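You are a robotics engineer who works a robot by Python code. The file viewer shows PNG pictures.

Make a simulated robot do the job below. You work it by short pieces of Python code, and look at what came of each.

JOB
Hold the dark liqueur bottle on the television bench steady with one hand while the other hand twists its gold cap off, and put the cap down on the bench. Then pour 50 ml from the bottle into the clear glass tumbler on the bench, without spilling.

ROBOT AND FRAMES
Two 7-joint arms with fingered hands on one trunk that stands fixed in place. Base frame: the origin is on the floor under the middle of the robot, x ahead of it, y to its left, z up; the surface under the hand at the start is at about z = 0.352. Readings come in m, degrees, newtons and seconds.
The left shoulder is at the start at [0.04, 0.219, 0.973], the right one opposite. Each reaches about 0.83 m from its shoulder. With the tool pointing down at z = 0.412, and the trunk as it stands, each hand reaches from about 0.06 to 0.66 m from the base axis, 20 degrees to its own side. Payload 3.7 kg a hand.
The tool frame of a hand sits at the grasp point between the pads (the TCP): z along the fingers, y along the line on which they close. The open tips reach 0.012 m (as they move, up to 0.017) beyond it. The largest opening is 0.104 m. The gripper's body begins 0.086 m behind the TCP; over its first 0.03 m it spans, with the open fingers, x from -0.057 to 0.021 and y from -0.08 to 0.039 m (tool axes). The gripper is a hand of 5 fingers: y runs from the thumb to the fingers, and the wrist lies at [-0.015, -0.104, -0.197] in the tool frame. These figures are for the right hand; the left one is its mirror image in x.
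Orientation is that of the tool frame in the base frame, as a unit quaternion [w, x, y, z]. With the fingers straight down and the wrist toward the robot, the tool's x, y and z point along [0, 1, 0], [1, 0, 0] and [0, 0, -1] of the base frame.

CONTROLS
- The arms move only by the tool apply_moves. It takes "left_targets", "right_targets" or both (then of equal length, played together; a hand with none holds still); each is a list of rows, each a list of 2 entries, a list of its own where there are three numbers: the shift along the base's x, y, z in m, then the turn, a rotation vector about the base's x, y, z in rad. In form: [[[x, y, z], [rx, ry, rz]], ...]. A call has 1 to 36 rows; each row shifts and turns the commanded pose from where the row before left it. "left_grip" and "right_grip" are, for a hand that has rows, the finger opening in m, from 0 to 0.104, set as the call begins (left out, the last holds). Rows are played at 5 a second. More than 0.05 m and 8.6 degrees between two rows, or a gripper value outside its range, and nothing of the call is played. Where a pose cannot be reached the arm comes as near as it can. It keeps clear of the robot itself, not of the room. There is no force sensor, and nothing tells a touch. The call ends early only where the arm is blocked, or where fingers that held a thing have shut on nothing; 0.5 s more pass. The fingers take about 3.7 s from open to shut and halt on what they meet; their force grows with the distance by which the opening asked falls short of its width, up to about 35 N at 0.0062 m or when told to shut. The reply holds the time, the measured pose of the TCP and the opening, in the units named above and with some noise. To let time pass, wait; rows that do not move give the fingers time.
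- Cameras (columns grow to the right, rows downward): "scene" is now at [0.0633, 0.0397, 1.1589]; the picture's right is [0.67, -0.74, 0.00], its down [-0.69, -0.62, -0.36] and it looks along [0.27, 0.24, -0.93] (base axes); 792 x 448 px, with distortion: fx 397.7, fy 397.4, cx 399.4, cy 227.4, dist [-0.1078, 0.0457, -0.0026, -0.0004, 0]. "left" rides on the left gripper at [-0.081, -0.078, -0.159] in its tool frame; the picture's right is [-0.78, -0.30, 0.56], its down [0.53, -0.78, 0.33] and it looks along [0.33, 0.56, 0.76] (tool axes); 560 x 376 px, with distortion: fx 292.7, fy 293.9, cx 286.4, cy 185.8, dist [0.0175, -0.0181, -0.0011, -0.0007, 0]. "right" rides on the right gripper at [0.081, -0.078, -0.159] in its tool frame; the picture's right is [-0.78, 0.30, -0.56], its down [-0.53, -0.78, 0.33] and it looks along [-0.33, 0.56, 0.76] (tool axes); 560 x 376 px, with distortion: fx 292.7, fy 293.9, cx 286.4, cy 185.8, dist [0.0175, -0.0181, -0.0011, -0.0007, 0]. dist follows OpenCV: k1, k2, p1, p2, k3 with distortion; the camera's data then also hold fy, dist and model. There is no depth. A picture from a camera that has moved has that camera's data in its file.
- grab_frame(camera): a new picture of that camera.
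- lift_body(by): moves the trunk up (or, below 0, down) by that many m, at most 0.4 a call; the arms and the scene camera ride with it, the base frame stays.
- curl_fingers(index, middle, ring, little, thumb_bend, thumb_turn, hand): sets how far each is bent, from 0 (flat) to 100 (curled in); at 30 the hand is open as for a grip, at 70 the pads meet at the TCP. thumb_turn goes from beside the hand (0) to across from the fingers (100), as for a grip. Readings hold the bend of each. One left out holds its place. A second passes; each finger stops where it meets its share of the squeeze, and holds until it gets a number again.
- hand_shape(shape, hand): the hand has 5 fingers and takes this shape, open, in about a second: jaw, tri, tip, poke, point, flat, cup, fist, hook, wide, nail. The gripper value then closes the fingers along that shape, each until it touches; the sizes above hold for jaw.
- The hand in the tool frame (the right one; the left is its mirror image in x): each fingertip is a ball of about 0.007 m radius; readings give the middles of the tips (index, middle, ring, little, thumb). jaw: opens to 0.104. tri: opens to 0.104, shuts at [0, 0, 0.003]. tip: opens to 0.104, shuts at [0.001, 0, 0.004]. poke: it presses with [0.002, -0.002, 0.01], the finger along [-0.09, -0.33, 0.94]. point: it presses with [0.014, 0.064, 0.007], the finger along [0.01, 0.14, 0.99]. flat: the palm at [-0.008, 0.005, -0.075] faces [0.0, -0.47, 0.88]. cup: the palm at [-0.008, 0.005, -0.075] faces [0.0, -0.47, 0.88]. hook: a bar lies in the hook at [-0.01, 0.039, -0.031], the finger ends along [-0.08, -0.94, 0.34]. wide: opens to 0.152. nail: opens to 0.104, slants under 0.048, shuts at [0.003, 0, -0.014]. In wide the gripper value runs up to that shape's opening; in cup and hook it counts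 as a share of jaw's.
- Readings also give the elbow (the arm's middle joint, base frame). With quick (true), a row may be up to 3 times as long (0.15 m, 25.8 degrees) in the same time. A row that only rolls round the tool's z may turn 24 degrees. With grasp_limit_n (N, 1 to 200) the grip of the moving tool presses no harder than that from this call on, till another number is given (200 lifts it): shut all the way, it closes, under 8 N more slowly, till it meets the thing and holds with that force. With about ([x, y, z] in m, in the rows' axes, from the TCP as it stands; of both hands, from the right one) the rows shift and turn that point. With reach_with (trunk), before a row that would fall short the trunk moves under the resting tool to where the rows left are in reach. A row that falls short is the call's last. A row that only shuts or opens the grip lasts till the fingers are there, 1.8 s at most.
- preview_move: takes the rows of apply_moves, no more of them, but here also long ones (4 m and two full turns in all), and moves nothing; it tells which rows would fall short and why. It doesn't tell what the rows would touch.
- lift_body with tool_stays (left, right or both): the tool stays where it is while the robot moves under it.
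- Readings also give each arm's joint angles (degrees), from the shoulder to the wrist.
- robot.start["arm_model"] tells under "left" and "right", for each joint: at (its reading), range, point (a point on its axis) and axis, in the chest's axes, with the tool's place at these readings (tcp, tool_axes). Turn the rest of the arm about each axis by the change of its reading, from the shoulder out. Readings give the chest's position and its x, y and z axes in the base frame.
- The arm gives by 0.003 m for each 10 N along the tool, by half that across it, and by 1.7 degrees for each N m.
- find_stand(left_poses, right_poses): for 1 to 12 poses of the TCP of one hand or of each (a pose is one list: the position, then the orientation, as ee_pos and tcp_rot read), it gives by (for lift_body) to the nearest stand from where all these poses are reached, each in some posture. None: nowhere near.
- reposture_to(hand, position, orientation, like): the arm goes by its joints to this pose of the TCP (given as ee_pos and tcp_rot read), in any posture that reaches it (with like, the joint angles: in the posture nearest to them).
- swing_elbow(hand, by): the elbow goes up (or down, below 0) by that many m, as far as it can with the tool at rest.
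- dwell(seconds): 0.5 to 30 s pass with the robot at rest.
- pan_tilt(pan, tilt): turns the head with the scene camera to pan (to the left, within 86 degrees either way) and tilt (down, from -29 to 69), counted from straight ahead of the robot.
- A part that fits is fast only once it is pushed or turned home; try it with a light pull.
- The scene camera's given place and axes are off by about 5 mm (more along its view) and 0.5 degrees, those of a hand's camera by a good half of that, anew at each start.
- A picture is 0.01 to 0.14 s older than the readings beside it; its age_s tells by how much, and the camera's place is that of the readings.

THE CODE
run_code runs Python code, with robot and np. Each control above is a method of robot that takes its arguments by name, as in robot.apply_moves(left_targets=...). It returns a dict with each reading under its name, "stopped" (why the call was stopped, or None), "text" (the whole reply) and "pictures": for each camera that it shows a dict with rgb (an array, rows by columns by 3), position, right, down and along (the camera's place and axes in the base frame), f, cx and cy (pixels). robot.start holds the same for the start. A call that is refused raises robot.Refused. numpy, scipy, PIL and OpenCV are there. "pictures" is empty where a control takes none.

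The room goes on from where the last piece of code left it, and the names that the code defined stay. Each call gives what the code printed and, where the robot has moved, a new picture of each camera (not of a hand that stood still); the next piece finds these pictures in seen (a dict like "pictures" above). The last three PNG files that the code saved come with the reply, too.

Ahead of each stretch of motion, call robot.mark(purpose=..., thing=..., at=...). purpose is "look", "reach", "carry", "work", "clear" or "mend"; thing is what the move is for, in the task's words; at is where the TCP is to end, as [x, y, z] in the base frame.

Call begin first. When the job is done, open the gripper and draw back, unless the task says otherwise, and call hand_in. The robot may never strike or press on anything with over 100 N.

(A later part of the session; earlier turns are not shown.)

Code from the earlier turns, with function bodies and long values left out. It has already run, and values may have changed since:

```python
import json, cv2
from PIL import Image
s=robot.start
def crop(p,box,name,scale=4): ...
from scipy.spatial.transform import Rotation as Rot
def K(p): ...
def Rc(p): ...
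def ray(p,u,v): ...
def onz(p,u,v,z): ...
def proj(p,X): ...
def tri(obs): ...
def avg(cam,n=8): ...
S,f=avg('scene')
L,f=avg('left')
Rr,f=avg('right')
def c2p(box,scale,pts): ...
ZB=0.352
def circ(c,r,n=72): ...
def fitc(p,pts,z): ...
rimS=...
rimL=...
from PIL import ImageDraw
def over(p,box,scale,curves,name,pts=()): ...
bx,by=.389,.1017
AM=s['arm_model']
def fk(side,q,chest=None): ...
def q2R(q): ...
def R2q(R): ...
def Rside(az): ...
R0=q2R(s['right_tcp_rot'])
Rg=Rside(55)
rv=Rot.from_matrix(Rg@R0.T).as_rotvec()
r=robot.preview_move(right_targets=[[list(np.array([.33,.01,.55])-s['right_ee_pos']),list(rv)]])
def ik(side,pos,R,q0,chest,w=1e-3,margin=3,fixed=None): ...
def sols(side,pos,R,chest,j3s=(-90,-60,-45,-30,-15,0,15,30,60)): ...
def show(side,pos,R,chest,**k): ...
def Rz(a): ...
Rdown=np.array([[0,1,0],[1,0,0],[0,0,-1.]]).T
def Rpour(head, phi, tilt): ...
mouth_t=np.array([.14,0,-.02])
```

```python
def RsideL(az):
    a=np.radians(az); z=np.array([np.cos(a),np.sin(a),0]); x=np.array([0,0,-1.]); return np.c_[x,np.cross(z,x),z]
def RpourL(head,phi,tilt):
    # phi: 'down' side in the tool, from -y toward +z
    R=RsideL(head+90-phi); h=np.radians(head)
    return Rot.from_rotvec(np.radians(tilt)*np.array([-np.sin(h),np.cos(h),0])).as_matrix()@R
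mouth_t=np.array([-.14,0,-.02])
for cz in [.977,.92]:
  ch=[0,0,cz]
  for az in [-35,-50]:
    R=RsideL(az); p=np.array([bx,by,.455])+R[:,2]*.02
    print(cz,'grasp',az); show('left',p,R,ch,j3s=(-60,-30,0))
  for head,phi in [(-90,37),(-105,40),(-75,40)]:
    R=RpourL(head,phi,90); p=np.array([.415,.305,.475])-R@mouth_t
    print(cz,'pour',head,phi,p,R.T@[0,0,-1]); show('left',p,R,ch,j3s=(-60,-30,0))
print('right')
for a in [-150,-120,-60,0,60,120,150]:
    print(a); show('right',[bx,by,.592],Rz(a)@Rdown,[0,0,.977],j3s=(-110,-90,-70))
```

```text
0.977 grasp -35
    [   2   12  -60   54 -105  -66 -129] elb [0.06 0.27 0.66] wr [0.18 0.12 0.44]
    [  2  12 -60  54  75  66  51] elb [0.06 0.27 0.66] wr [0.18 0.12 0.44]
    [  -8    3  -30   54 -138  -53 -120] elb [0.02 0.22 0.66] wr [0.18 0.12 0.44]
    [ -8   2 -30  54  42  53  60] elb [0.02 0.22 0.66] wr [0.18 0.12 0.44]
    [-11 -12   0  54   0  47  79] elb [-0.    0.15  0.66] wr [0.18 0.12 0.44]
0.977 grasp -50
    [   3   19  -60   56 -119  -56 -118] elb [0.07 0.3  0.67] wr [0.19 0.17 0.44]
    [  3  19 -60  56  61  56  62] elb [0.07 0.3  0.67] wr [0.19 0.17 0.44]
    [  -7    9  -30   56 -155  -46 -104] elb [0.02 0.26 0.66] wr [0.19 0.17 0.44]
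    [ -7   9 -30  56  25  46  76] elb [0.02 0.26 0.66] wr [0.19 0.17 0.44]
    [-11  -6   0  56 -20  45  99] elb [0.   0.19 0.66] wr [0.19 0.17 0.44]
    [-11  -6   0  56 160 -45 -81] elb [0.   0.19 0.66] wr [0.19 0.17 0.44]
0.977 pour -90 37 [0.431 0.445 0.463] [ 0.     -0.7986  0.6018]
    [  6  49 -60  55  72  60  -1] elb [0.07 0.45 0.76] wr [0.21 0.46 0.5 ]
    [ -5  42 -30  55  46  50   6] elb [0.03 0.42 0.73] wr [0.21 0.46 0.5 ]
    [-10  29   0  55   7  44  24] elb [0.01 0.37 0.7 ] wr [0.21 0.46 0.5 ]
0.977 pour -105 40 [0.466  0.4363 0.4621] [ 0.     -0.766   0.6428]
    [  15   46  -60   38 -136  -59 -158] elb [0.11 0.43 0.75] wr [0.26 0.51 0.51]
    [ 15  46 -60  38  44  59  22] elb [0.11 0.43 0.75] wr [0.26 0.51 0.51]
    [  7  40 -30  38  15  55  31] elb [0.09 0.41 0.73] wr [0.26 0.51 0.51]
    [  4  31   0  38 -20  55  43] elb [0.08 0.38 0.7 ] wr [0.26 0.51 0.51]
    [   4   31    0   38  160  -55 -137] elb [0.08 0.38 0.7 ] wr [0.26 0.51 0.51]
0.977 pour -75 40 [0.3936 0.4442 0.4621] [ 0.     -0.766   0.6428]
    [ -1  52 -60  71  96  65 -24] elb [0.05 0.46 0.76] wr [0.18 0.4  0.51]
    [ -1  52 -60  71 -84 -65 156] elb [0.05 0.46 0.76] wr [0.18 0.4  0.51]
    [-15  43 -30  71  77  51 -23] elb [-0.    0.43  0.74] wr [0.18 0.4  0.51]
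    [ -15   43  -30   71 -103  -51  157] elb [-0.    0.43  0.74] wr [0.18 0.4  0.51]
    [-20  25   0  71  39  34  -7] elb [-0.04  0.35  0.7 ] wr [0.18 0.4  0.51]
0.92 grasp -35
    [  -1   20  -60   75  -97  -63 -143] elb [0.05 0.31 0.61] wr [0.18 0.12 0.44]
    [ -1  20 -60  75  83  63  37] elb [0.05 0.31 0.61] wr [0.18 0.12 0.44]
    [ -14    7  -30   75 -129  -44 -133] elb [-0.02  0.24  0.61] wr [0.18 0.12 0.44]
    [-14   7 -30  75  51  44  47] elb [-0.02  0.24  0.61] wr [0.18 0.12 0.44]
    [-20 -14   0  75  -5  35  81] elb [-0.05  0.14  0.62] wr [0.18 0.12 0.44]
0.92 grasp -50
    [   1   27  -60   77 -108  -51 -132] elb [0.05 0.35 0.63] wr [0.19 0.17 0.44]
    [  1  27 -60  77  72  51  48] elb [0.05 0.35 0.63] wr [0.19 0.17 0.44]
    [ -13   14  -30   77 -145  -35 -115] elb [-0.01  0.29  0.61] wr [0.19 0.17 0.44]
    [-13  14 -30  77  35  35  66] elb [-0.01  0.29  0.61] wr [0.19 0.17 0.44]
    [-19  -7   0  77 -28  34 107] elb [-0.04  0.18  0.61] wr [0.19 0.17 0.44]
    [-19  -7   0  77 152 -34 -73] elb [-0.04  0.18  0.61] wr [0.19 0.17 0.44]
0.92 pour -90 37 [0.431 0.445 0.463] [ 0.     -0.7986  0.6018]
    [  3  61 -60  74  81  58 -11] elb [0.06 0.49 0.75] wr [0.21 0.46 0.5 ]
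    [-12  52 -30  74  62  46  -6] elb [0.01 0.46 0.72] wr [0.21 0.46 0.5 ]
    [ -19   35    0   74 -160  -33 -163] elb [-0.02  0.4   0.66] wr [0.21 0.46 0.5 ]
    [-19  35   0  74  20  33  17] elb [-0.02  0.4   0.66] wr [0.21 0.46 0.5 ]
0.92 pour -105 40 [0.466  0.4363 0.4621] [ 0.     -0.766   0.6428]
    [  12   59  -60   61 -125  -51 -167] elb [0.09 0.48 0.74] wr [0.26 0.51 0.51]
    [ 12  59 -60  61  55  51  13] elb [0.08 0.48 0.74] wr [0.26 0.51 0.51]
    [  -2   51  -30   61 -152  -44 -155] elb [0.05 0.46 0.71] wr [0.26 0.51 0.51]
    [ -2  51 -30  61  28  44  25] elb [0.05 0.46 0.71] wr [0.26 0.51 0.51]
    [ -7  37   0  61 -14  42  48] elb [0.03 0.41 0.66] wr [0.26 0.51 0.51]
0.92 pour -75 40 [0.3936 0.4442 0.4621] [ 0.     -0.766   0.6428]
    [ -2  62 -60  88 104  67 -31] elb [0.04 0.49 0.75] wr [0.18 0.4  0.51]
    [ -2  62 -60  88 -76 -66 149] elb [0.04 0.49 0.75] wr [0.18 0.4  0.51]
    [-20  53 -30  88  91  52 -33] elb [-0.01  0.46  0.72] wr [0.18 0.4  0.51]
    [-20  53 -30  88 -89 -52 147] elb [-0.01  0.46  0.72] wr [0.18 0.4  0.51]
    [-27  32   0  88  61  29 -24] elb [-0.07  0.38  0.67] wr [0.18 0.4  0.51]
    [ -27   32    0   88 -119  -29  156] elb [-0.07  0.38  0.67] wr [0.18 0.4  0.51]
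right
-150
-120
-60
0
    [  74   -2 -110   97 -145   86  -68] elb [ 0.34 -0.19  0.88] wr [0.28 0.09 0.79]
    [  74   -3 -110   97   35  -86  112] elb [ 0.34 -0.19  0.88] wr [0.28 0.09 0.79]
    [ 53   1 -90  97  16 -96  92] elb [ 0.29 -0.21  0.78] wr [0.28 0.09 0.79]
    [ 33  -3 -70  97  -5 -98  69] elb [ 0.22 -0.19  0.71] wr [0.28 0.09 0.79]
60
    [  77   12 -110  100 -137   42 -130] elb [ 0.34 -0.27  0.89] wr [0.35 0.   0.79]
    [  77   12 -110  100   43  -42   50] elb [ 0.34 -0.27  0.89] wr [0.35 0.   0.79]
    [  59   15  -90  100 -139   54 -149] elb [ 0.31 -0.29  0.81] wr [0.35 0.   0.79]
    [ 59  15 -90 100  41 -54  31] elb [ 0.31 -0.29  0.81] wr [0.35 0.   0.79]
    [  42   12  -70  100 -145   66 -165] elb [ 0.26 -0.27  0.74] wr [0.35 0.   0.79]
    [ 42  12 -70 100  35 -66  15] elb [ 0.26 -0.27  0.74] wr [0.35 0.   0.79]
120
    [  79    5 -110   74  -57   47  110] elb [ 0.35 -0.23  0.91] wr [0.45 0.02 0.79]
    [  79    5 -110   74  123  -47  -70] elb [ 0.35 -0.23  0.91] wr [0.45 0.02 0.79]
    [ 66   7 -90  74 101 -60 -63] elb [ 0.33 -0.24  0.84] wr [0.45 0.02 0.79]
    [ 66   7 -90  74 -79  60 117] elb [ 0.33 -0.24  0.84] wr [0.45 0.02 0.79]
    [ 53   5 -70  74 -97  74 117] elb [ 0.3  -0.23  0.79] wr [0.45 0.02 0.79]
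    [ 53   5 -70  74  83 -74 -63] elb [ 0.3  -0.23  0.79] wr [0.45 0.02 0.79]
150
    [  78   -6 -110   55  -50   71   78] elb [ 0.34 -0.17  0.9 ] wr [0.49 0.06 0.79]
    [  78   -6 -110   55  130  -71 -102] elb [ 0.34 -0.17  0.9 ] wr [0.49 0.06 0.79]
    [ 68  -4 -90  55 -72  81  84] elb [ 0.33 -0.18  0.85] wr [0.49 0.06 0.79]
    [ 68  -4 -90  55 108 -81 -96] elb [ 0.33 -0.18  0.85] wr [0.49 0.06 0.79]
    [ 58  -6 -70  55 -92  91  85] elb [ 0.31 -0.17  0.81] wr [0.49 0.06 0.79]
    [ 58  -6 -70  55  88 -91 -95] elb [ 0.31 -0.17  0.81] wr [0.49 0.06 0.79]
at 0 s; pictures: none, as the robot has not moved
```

```python
cmd={'left':[np.array(s['left_ee_pos']),q2R(s['left_tcp_rot'])],'right':[np.array(s['right_ee_pos']),q2R(s['right_tcp_rot'])]}
def torows(side,poses):
    p,R=cmd[side]; rows=[]
    for p2,R2 in poses:
        rows.append([[float(x) for x in np.array(p2)-p],[float(x) for x in Rot.from_matrix(R2@R.T).as_rotvec()]]); p,R=np.array(p2),R2
    return rows
def prev(**kw):
    r=robot.preview_move(**{k+'_targets':torows(k,v) for k,v in kw.items()})
    print('\n'.join(l for l in r['text'].split('\n') if 'fingertips' not in l))
pc=np.array([bx,by,.594])
for a0 in [-20,-35,-50,-65]:
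    print(a0); prev(right=[(pc+[0,0,.06],Rz(a0)@Rdown),(pc,Rz(a0)@Rdown)]+[(pc,Rz(a0+10*i)@Rdown) for i in range(1,25)])
R=RsideL(-45); pg=np.array([bx,by,.455])+R[:,2]*.02
Rp=RpourL(-90,37,90)
prev(left=[(pg-R[:,2]*.09+[0,0,.03],R),(pg,R),(pg+[-.02,0,.12],R),([.40,.43,.56],R),(np.array([.415,.305,.475])-Rp@mouth_t,Rp)])
for cz in [.977,.93]:
  for a in [-90,-70,-50,-30,170]:
    print(cz,a); show('right',pc,Rz(a)@Rdown,[0,0,cz],j3s=(-143,-125,-110))
```

```text
-20
right hand would fall short: row 16, 17, 18, 19, 20, 21, 22, 23, 24, 25, 26 (row 16: joint 3, 5 at its end (1 is at the shoulder); short by 0.002 m and 10.0 degrees; the last pose is in reach with the trunk moved by -0.1 m; with reach_with the robot looks for a place from which the rows are in reach)
-35
right hand would fall short: row 17, 18, 19, 20, 21, 22, 23, 24, 25, 26 (row 17: joint 3, 5 at its end (1 is at the shoulder); short by 0.002 m and 5.0 degrees; the last pose is in reach with the trunk moved by -0.05 m; with reach_with the robot looks for a place from which the rows are in reach)
-50
right hand would fall short: row 19, 20, 21, 22, 23, 24, 25, 26 (row 19: joint 3, 5 at its end (1 is at the shoulder); short by 0.003 m and 10.0 degrees; another posture of the arm reaches the last pose; with reach_with the robot looks for a place from which the rows are in reach)
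-65
right hand would fall short: row 20, 21, 22, 23, 24, 25, 26 (row 20: joint 3, 5 at its end (1 is at the shoulder); short by 0.003 m and 5.0 degrees; another posture of the arm reaches the last pose; with reach_with the robot looks for a place from which the rows are in reach)
every row is in reach
0.977 -90
0.977 -70
0.977 -50
    [  74  -18 -110   74 -121  103  -33] elb [ 0.32 -0.11  0.89] wr [0.31 0.17 0.79]
    [  74  -18 -110   74   59 -103  147] elb [ 0.32 -0.11  0.89] wr [0.31 0.17 0.79]
0.977 -30
    [  89  -20 -125   85 -113   84  -36] elb [ 0.33 -0.1   0.96] wr [0.29 0.14 0.79]
    [  89  -20 -125   85   67  -84  144] elb [ 0.33 -0.1   0.96] wr [0.29 0.14 0.79]
    [  74  -12 -110   85 -131   99  -46] elb [ 0.33 -0.13  0.88] wr [0.29 0.14 0.79]
    [  74  -12 -110   85   49  -99  134] elb [ 0.33 -0.13  0.88] wr [0.29 0.14 0.79]
0.977 170
    [  82  -17 -125   42  -36   81   56] elb [ 0.33 -0.11  0.92] wr [0.49 0.1  0.79]
    [  82  -17 -125   42  144  -81 -124] elb [ 0.33 -0.11  0.92] wr [0.49 0.1  0.79]
    [  76  -14 -110   42  -53   86   60] elb [ 0.33 -0.12  0.89] wr [0.49 0.1  0.79]
    [  76  -14 -110   42  127  -86 -120] elb [ 0.33 -0.12  0.89] wr [0.49 0.1  0.79]
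0.93 -90
0.93 -70
0.93 -50
    [  84  -18 -110   79 -112  103  -30] elb [ 0.33 -0.1   0.89] wr [0.31 0.17 0.79]
    [  84  -18 -110   79   68 -103  150] elb [ 0.33 -0.1   0.89] wr [0.31 0.17 0.79]
0.93 -30
    [  84  -13 -110   90 -122   99  -43] elb [ 0.34 -0.13  0.89] wr [0.29 0.14 0.79]
    [  84  -13 -110   90   58  -99  137] elb [ 0.34 -0.13  0.89] wr [0.29 0.14 0.79]
0.93 170
    [  89  -15 -125   49  -31   81   58] elb [ 0.34 -0.12  0.91] wr [0.49 0.1  0.79]
    [  89  -15 -125   49  149  -81 -122] elb [ 0.34 -0.12  0.91] wr [0.49 0.1  0.79]
    [  83  -12 -110   49  -48   86   64] elb [ 0.34 -0.14  0.88] wr [0.49 0.1  0.79]
    [  83  -12 -110   49  132  -86 -116] elb [ 0.34 -0.14  0.88] wr [0.49 0.1  0.79]
at 0 s; pictures: scene
```

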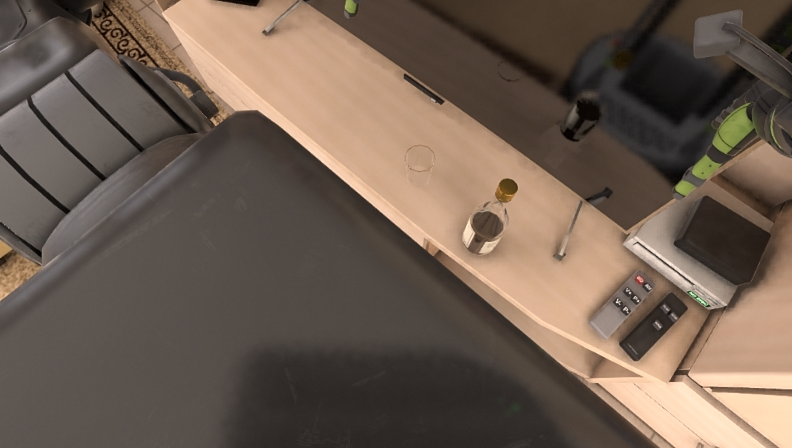

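```python
RG=RsideL(-45); ppre=np.array([bx,by,.475])-RG[:,2]*.085
ch=np.array(s['chest position'])
q1,e,pts=ik('left',ppre,RG,[-5,25,-45,75,55,50,60],ch,fixed=2); print(ppre,q1,e,pts[3],pts[5])
q0=np.array(s['left_joint angles'])
for t in np.linspace(0,1,11):
    p,R,pts,_=fk('left',q0+(q1-q0)*t,ch)
    print(round(t,1),p.round(3),'fing',(p+R@[.02,.07,.01]).round(3),'little',(p+R@[.055,.06,-.02]).round(3),'thumb',(p+R@[0,-.065,.01]).round(3),'wr',pts[5].round(2))
for a0 in [-80,-100,-130]:
    print(a0); prev(right=[(pc+[0,0,.06],Rz(a0)@Rdown),(pc,Rz(a0)@Rdown)]+[(pc,Rz(a0+10*i)@Rdown) for i in range(1,28)])
```

```text
[0.3289 0.1618 0.475 ] [-14.9569  26.5918 -45.      71.357   53.5964  56.276   62.6963] 3.6377521412581084e-06 [-0.0217  0.3481  0.6896] [0.1155 0.2275 0.46  ]
0.0 [0.392 0.362 0.813] fing [0.462 0.382 0.803] little [0.452 0.417 0.833] thumb [0.327 0.362 0.803] wr [0.29 0.38 1.01]
0.1 [0.427 0.341 0.776] fing [0.497 0.361 0.765] little [0.484 0.402 0.786] thumb [0.363 0.335 0.763] wr [0.31 0.39 0.96]
0.2 [0.455 0.323 0.737] fing [0.524 0.346 0.725] little [0.508 0.389 0.737] thumb [0.392 0.311 0.722] wr [0.32 0.41 0.9 ]
0.3 [0.475 0.308 0.696] fing [0.543 0.334 0.683] little [0.523 0.377 0.686] thumb [0.415 0.288 0.681] wr [0.33 0.41 0.83]
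0.4 [0.486 0.295 0.653] fing [0.552 0.324 0.639] little [0.528 0.364 0.633] thumb [0.428 0.267 0.64 ] wr [0.33 0.4  0.77]
0.5 [0.485 0.28  0.61 ] fing [0.549 0.313 0.594] little [0.522 0.35  0.582] thumb [0.43  0.246 0.599] wr [0.31 0.39 0.7 ]
0.6 [0.473 0.264 0.569] fing [0.535 0.3   0.551] little [0.506 0.332 0.533] thumb [0.422 0.224 0.56 ] wr [0.29 0.37 0.64]
0.7 [0.451 0.244 0.532] fing [0.51  0.282 0.513] little [0.48 0.31 0.49] thumb [0.403 0.199 0.526] wr [0.25 0.34 0.58]
0.8 [0.418 0.22  0.503] fing [0.476 0.26  0.483] little [0.445 0.283 0.456] thumb [0.374 0.171 0.499] wr [0.21 0.3  0.53]
0.9 [0.377 0.192 0.483] fing [0.434 0.234 0.463] little [0.404 0.252 0.432] thumb [0.336 0.141 0.481] wr [0.17 0.27 0.49]
1.0 [0.329 0.162 0.475] fing [0.385 0.204 0.455] little [0.357 0.218 0.42 ] thumb [0.29  0.109 0.475] wr [0.12 0.23 0.46]
-80
right hand would fall short: row 2, 22, 23, 24, 25, 26, 27, 28, 29 (row 2: the arm would meet the robot's body; short by 0.005 m and 0.0 degrees; another posture of the arm reaches the last pose; with reach_with the robot looks for a place from which the rows are in reach)
-100
right hand would fall short: row 2, 3, 4, 5, 24, 25, 26, 27, 28, 29 (row 2: joint 2, 6 at its end (1 is at the shoulder); short by 0.05 m and 0.0 degrees; another posture of the arm reaches the last pose; with reach_with the robot looks for a place from which the rows are in reach)
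-130
right hand would fall short: row 1, 2, 3, 4, 5, 6, 7, 8, 9, 10, 11, 12, 13, 14, 15, 16, 27, 28, 29 (row 1: joint 2, 6 at its end (1 is at the shoulder); short by 0.01 m and 5.0 degrees; another posture of the arm reaches the last pose; with reach_with the robot looks for a place from which the rows are in reach)
at 0 s; pictures: scene
```

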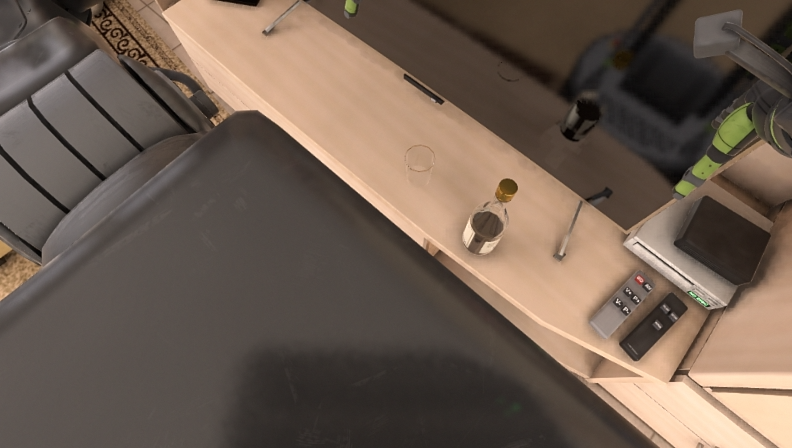

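```python
from scipy.spatial.transform import Slerp
from scipy.ndimage import gaussian_filter1d
def plan(side,wps,v=.035,w=7.5,n=None,smooth=.06,ramp=2.5):
    P=[cmd[side][0]]+[np.array(p,float) for p,_ in wps]; Rs=Rot.from_matrix([cmd[side][1]]+[R for _,R in wps])
    seg=[max(np.linalg.norm(P[i+1]-P[i])/v,np.degrees((Rs[i+1]*Rs[i].inv()).magnitude())/w,1e-3) for i in range(len(wps))]
    T=np.r_[0,np.cumsum(seg)]; u=np.linspace(0,T[-1],601)
    X=np.c_[[np.interp(u,T,np.array(P)[:,k]) for k in range(3)]].T
    Q=Slerp(T,Rs)(u).as_quat()
    for i in range(1,len(Q)):
        if Q[i]@Q[i-1]<0: Q[i]*=-1
    Y=np.c_[X,Q]
    if len(wps)>1 and smooth:
        Z=np.r_[2*Y[0]-Y[:0:-1],Y,2*Y[-1]-Y[-2::-1]]; Y=gaussian_filter1d(Z,600*smooth,axis=0)[600:1201]
    if n is None: n=int(np.ceil(T[-1]+ramp))
    k=np.arange(n)+.5; sp=np.minimum(1,np.minimum(k,n-k)/ramp); f=np.cumsum(sp)/sp.sum()
    Yi=np.c_[[np.interp(f*600,np.arange(601),Y[:,j]) for j in range(7)]].T
    out=[(y[:3],Rot.from_quat(y[3:]).as_matrix()) for y in Yi]; out[-1]=(P[-1],wps[-1][1]); return out
last=s
def rep(r,sides=('left','right')):
    print('t',r['t'],'stopped',r['stopped'],'chest',r['chest position'])
    for sd in sides:
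        e=np.array(r[sd+'_ee_pos'])-cmd[sd][0]; er=np.degrees(Rot.from_matrix(q2R(r[sd+'_tcp_rot'])@cmd[sd][1].T).as_rotvec())
        print(sd,r[sd+'_ee_pos'],'err mm',(e*1e3).round(1),'deg',er.round(2),'gap',r[sd+'_finger_gap'],'bend',r[sd+'_bend'],'q',r[sd+'_joint angles'],'elb',r[sd+'_elbow'])
    known=set(s.keys())
    for k in r:
        if k not in known: print(k,':',r[k])
def go(left=None,right=None,quiet=False,**kw):
    global last
    a={}
    if left: a['left_targets']=torows('left',left)
    if right: a['right_targets']=torows('right',right)
    r=robot.apply_moves(**a,**kw); last=r
    if left: cmd['left']=[np.array(left[-1][0]),left[-1][1]]
    if right: cmd['right']=[np.array(right[-1][0]),right[-1][1]]
    if not quiet or r['stopped']: rep(r,[k for k,v in [('left',left),('right',right)] if v])
    return r
ppre=np.array([bx,by,.485])-RG[:,2]*.08
pl=plan('left',[([.315,.215,.56],Slerp([0,1],Rot.from_matrix([cmd['left'][1],RG]))(.8).as_matrix()),(ppre,RG)])
print(len(pl))
pg=np.array([bx,by,.455])+RG[:,2]*.02
prev(left=pl+[(pg,RG),(pg+[-.02,0,.12],RG),([.40,.43,.56],RG),(np.array([.415,.305,.475])-Rp@mouth_t,Rp),(np.array([.415,.305,.475])-RpourL(-90,37,110)@mouth_t,RpourL(-90,37,110))])
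q=q0.copy()
for p,R in pl:
    q,e,pts=ik('left',p,R,q,ch); print(p.round(3),(p+R@[.05,.07,-.02]).round(3),q.round())
```

```text
16
every row is in reach
[0.391 0.361 0.812] [0.46  0.412 0.831] [  0.  73.  18. 130.  67. -83.  34.]
[0.387 0.353 0.797] [0.454 0.407 0.815] [ -4.  67.  22. 132.  64. -83.  35.]
[0.379 0.339 0.774] [0.444 0.398 0.788] [-11.  57.  27. 135.  60. -81.  35.]
[0.372 0.325 0.75 ] [0.433 0.389 0.761] [-17.  48.  29. 136.  57. -76.  34.]
[0.365 0.312 0.726] [0.423 0.378 0.732] [-22.  39.  30. 137.  54. -70.  33.]
[0.358 0.298 0.702] [0.412 0.368 0.704] [-26.  31.  29. 137.  53. -63.  30.]
[0.351 0.284 0.679] [0.402 0.356 0.674] [-31.  23.  28. 135.  54. -55.  26.]
[0.344 0.27  0.655] [0.392 0.344 0.645] [-35.  17.  25. 132.  58. -46.  20.]
[0.336 0.256 0.631] [0.382 0.33  0.615] [-38.  13.  22. 127.  65. -36.  12.]
[0.329 0.242 0.607] [0.372 0.317 0.585] [-40.  12.  17. 122.  79. -27.  -1.]
[0.323 0.228 0.583] [0.363 0.302 0.555] [-40.   7.  15. 115. 100. -25. -22.]
[0.319 0.213 0.559] [0.358 0.284 0.524] [-37.  -2.  17. 107. 112. -32. -36.]
[0.322 0.194 0.533] [0.359 0.264 0.493] [-33.  -9.  20.  97. 119. -39. -46.]
[0.327 0.174 0.506] [0.363 0.241 0.461] [-28. -14.  23.  85. 126. -46. -54.]
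[0.331 0.162 0.49 ] [0.367 0.227 0.441] [-24. -16.  24.  77. 129. -51. -58.]
[0.332 0.158 0.485] [0.368 0.222 0.435] [-23. -16.  25.  75. 130. -52. -59.]
at 0 s; pictures: scene
```

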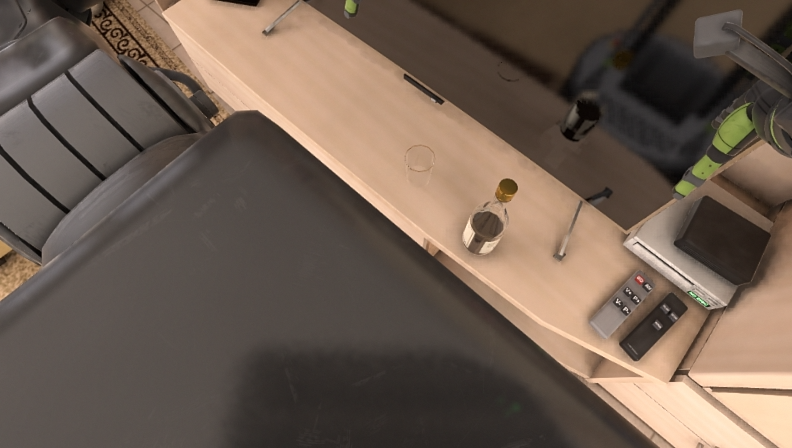

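```python
robot.mark(purpose='reach',thing='dark liqueur bottle',at=[float(x) for x in pg])
r=go(left=pl,left_grip=.104)
L1,_=avg('left',4); S1,_=avg('scene',4)
Image.fromarray(L1['rgb']).resize((1680,1128),Image.BICUBIC).save('a.png')
```

```text
t 3.7 stopped None chest [-0.0008, -0.0002, 0.9779]
left [0.3338, 0.1566, 0.4844] err mm [ 1.4 -1.7 -0.6] deg [0.03 0.07 0.1 ] gap 0.1037 bend [30.0, 30.0, 30.0, 30.0, 30.0, 97.0] q [-25.0, -9.0, 13.5, 73.4, 146.4, -47.2, -68.3] elb [-0.0752, 0.1734, 0.6815]
left joints allow a turn about the tool's z of : [70.0, -230.0]
at 4 s; pictures: scene, left, a.png
```

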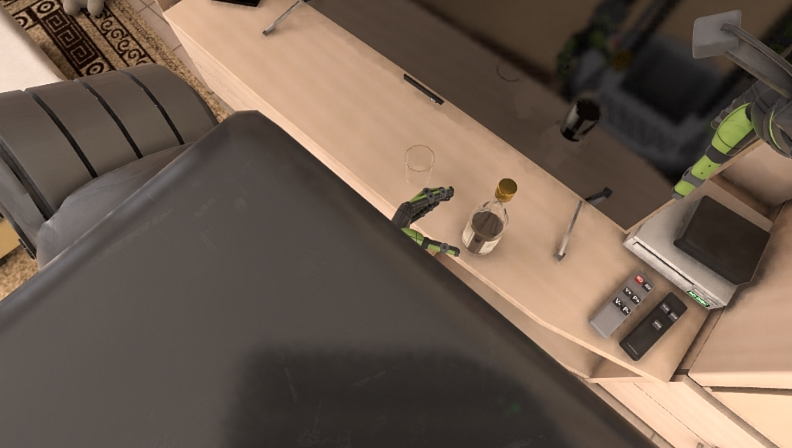

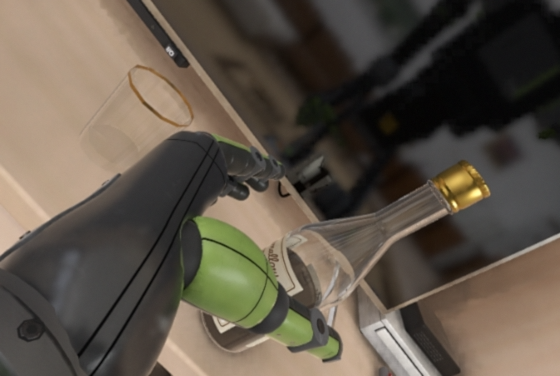

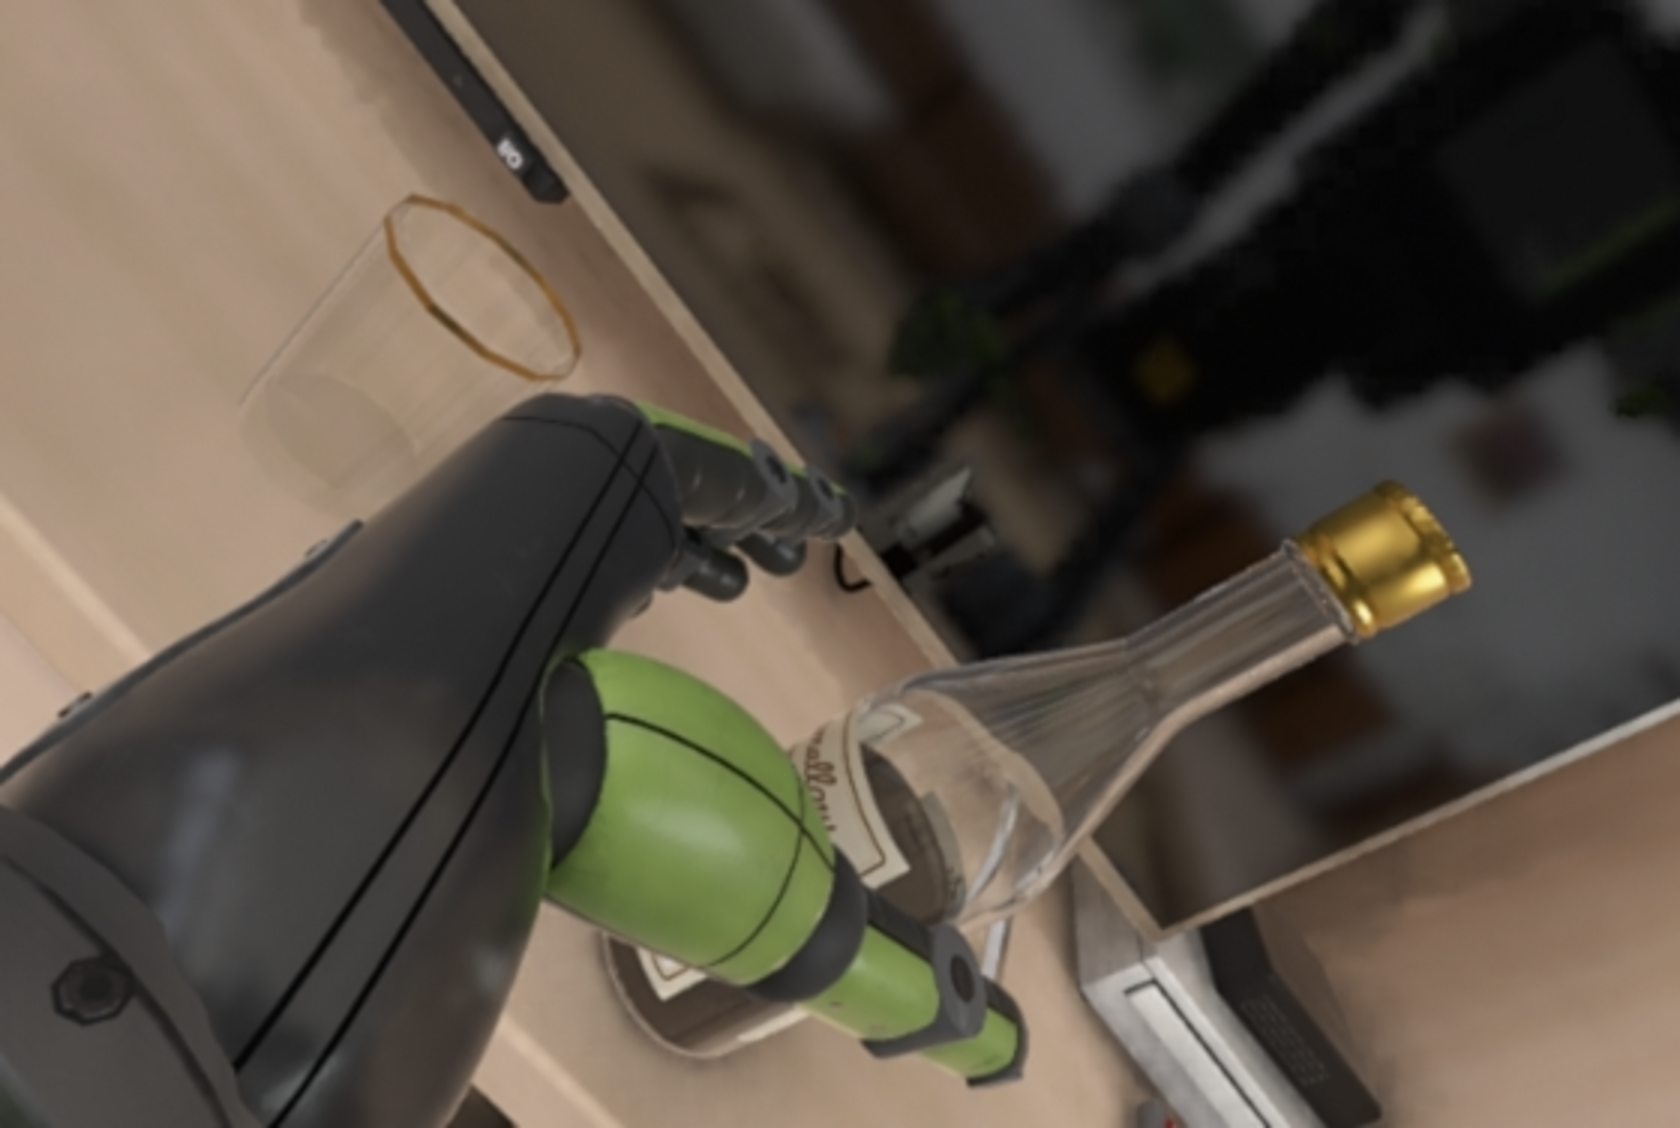

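```python
def tips(r,sd): return np.array(r[sd+'_ee_pos'])+np.array(r[sd+'_fingertips'])@q2R(r[sd+'_tcp_rot']).T
T=tips(last,'left')
over(S1,(385,135,535,265),8,[circ((bx,by,z),rr) for z,rr in [(.356,.035),(.603,.0152),(.578,.0152)]],'a.png',pts=T)
over(L1,(190,140,510,376),5,[circ((bx,by,z),rr) for z,rr in [(.356,.036),(.46,.036),(.603,.0152),(.578,.0152)]],'b.png',pts=T)
over(L1,(60,50,220,190),8,[circ((.414,.303,z),rr) for z,rr in [(.352,.026),(.44,.032)]],'c.png')
print(L1['position'],S1['position'])
```

```text
[0.164  0.2136 0.5655] [0.0625 0.0379 1.1593]
at 4 s; pictures: a.png, b.png, c.png
```

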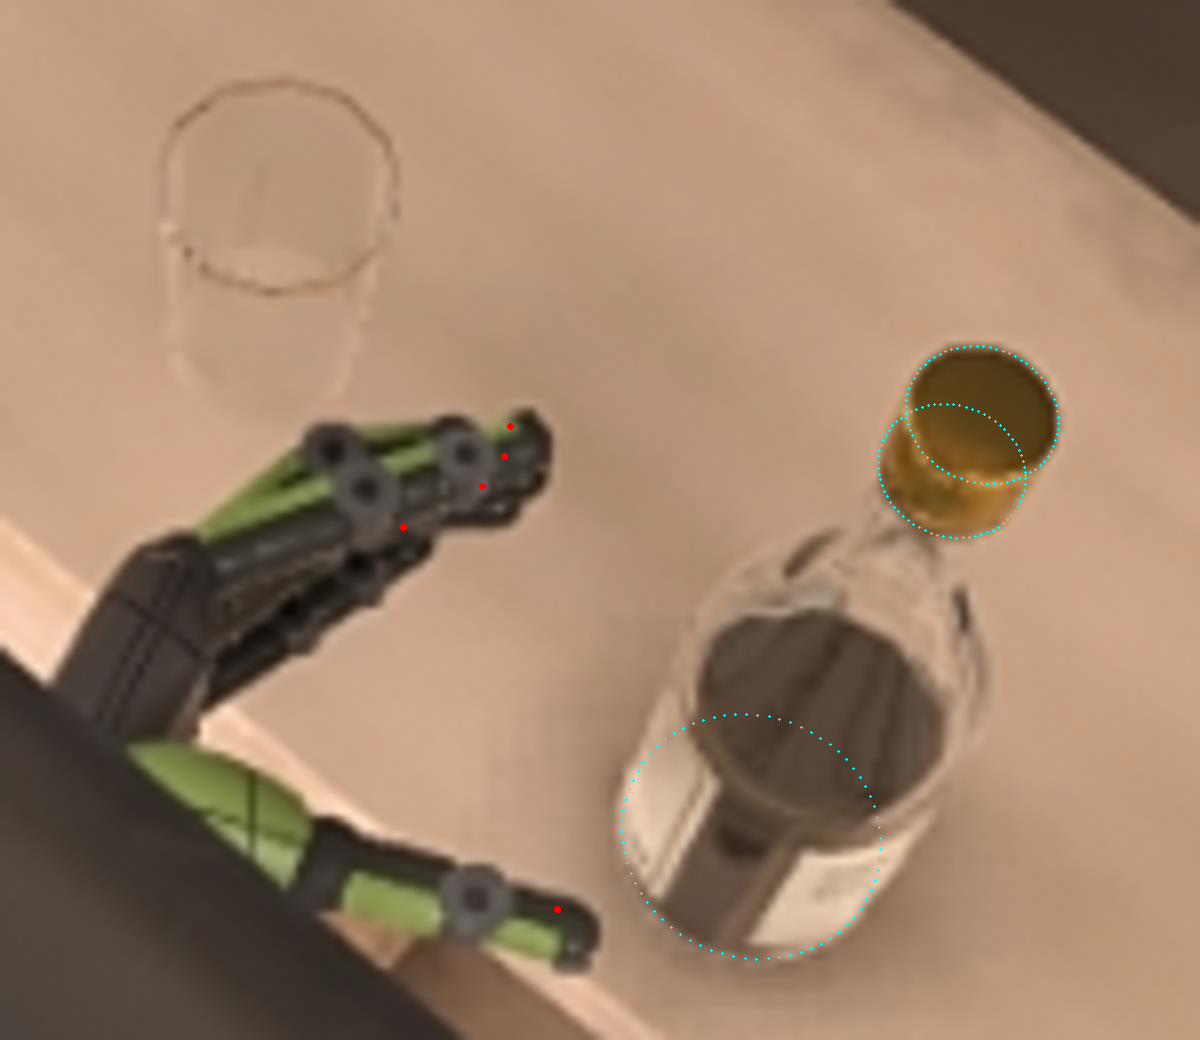

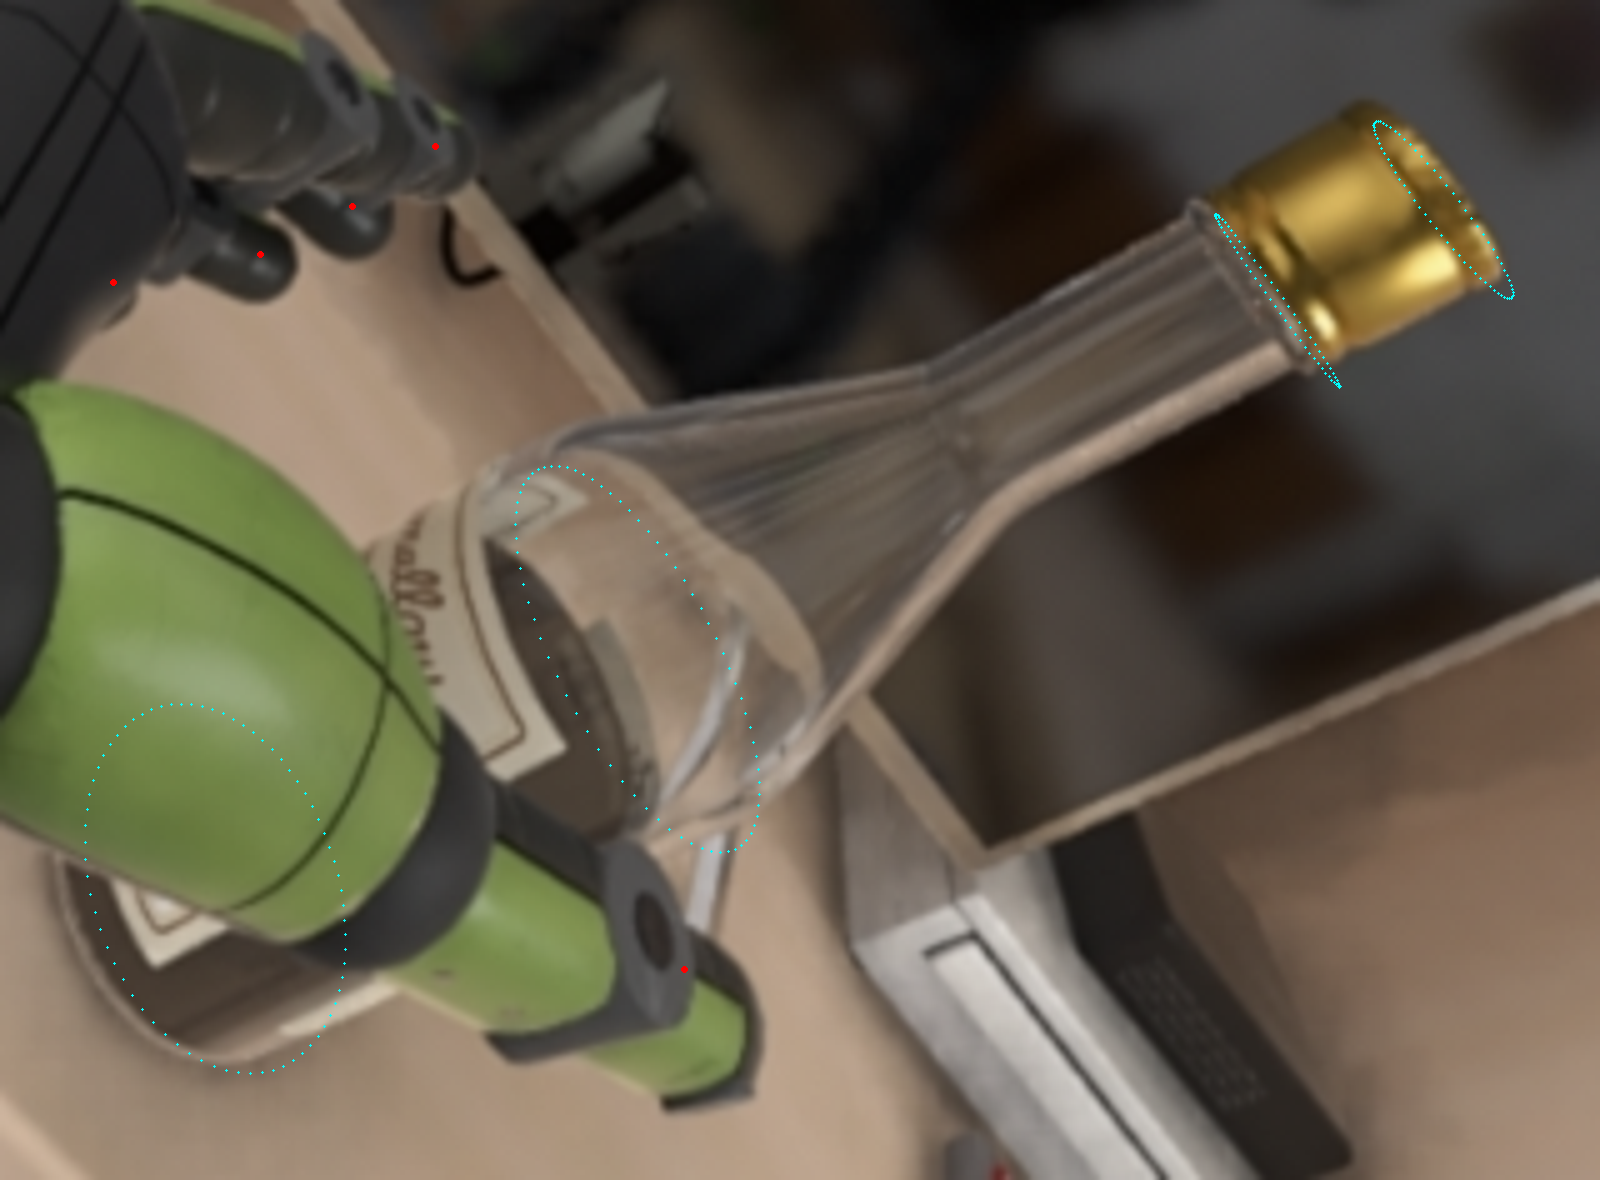

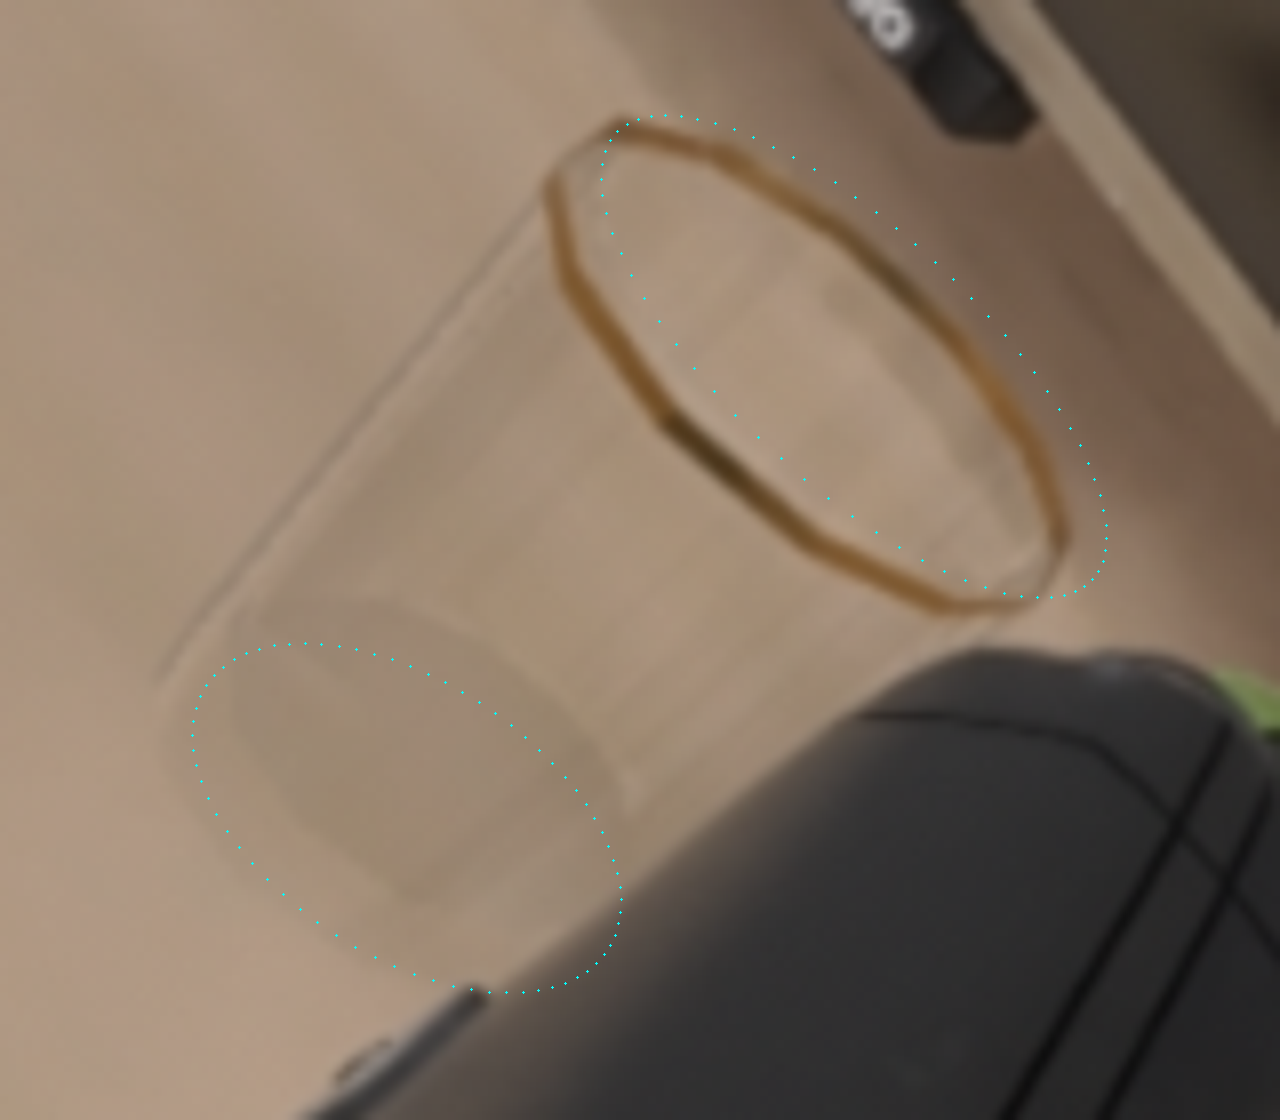

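```python
def rect(p,c,ax,hr,zr,name=None,mm=5,gain=1,grid=.01):
    c=np.array(c,float); ax=np.array(ax,float); d=c-p['position']; d-=ax*(d@ax); d/=np.linalg.norm(d); h=np.cross(d,ax)
    hs=np.arange(-hr,hr,1e-3/mm); zs=np.arange(zr[1],zr[0],-1e-3/mm)
    H,Z=np.meshgrid(hs,zs); X=c+H[...,None]*h+Z[...,None]*ax
    Xc=(X-p['position'])@Rc(p).T; x=Xc[...,0]/Xc[...,2]; y=Xc[...,1]/Xc[...,2]; k1,k2,p1,p2,_=p['dist']; r2=x*x+y*y; f=1+k1*r2+k2*r2*r2
    u=(x*f+2*p1*x*y+p2*(r2+2*x*x))*p['f']+p['cx']; v=(y*f+p1*(r2+2*y*y)+2*p2*x*y)*p['fy']+p['cy']
    im=cv2.remap(p['rgb'],u.astype(np.float32),v.astype(np.float32),cv2.INTER_CUBIC)
    if gain!=1:
        m=np.median(im.reshape(-1,3),0); im=np.clip((im-m)*gain+150,0,255).astype(np.uint8)
    im=Image.fromarray(im); dr=ImageDraw.Draw(im)
    for z in np.arange(np.ceil(zr[0]/grid)*grid,zr[1],grid):
        yy=(zr[1]-z)*1e3*mm; dr.text((2,yy-5),'%.3f'%z,fill=(0,255,255))
        for hh in np.arange(-np.floor(hr/grid)*grid,hr,grid):
            xx=(hh+hr)*1e3*mm; dr.ellipse([xx-1,yy-1,xx+1,yy+1],fill=(255,0,0) if abs(hh)<1e-6 else (0,255,255))
    if name: im.save(name)
    return im
rimL1=c2p((60,50),8,[(620,128),(730,160),(850,245),(950,335),(1035,440),(1062,540),(1030,600),(940,607),(810,540),(668,420),(570,282),(552,182)])
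for z in [.43,.435,.44]: print(z,fitc(L1,rimL1,z),fitc(L,rimL,z),fitc(S,[(u-2.2,v-1.8) for u,v in rimS],z))
bL=c2p((190,140),5,[(53,870),(65,920),(95,975),(140,1028),(190,1055),(225,1062)])
print([np.linalg.norm(onz(L1,*q,.354)[:2]-[.3885,.1065]).round(4) for q in bL])
bx,by=.3885,.1065
rect(L1,[bx,by,0],[0,0,1],.06,(.33,.62),'a.png',mm=4)
rect(L1,[.4135,.306,0],[0,0,1],.05,(.32,.465),'b.png',mm=8,gain=5)
```

```text
0.43 (array([0.422 , 0.3084, 0.0334]), np.float64(0.0016643327682776057)) (array([0.4144, 0.3038, 0.033 ]), np.float64(0.002941106738937063)) (array([0.4203, 0.3079, 0.0324]), np.float64(0.0008706954394468933))
0.435 (array([0.4125, 0.3049, 0.0322]), np.float64(0.0016029182736830988)) (array([0.4134, 0.3036, 0.0327]), np.float64(0.0029141883188262344)) (array([0.4178, 0.3061, 0.0322]), np.float64(0.0008647227721663084))
0.44 (array([0.403 , 0.3014, 0.0309]), np.float64(0.0015415037792729756)) (array([0.4125, 0.3034, 0.0324]), np.float64(0.0028872698989164114)) (array([0.4154, 0.3043, 0.0319]), np.float64(0.0008587501049310622))
[np.float64(0.0384), np.float64(0.0384), np.float64(0.0373), np.float64(0.0368), np.float64(0.0361), np.float64(0.0361)]
at 4 s; pictures: a.png, b.png
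```

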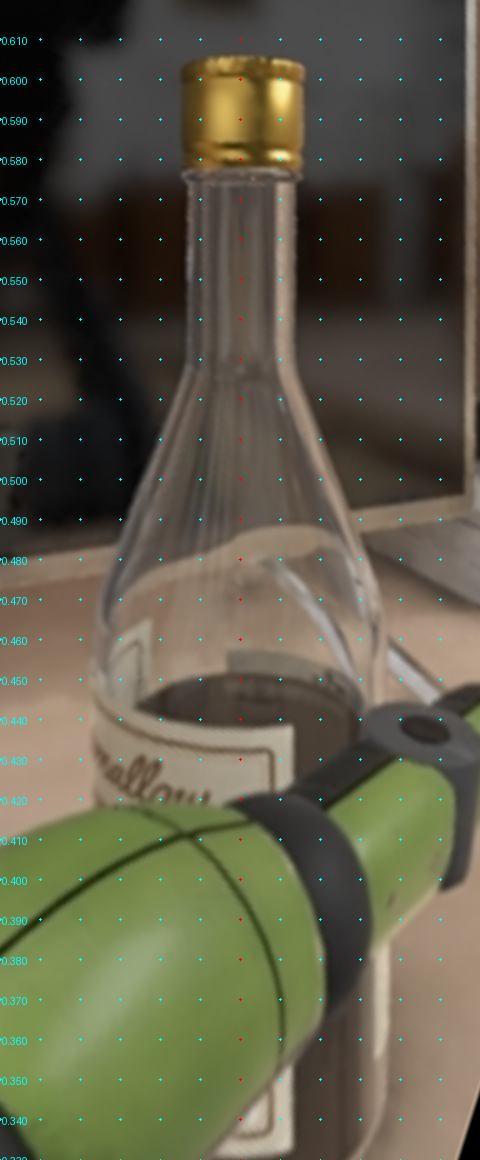

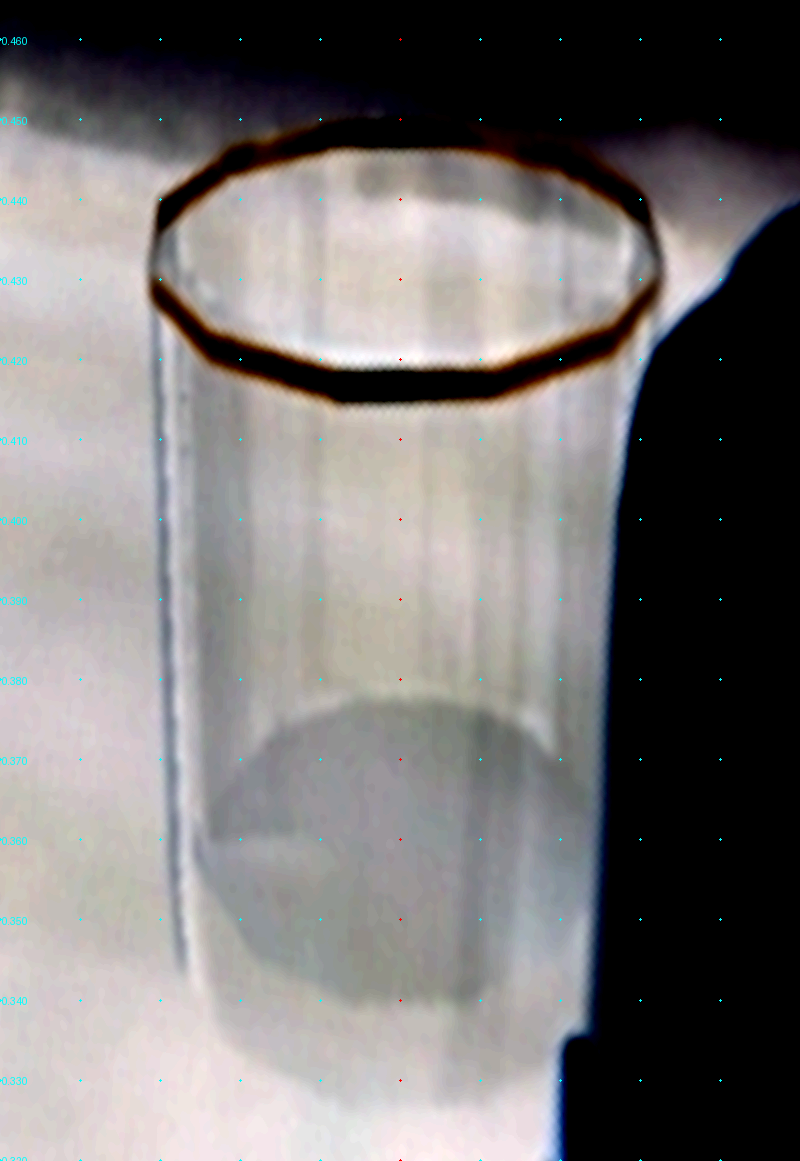

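```python
bx,by=.388,.1065
pg=np.array([bx,by,.448])+RG[:,2]*.017
pl=plan('left',[(pg-RG[:,2]*.05+[0,0,.004],RG),(pg,RG)],v=.02)
robot.mark(purpose='reach',thing='dark liqueur bottle',at=[float(x) for x in pg])
r=go(left=pl)
L2,_=avg('left',3); S2,_=avg('scene',3)
crop(S2,(410,160,540,280),'a.png',8)
rect(L2,[bx,by,0],[0,0,1],.06,(.40,.62),'b.png',mm=4)
```

```text
t 5.8 stopped None chest [-0.0004, -0.0004, 0.9778]
left [0.4003, 0.0942, 0.4484] err mm [ 0.3 -0.3  0.4] deg [0.18 0.01 0.1 ] gap 0.1037 bend [30.0, 30.0, 30.0, 30.0, 30.0, 97.0] q [-10.0, -7.9, 2.7, 52.2, 163.8, -47.8, -86.6] elb [0.0041, 0.1732, 0.659]
left joints allow a turn about the tool's z of : [20.0, -180.0]
at 6 s; pictures: scene, left, a.png, b.png
```

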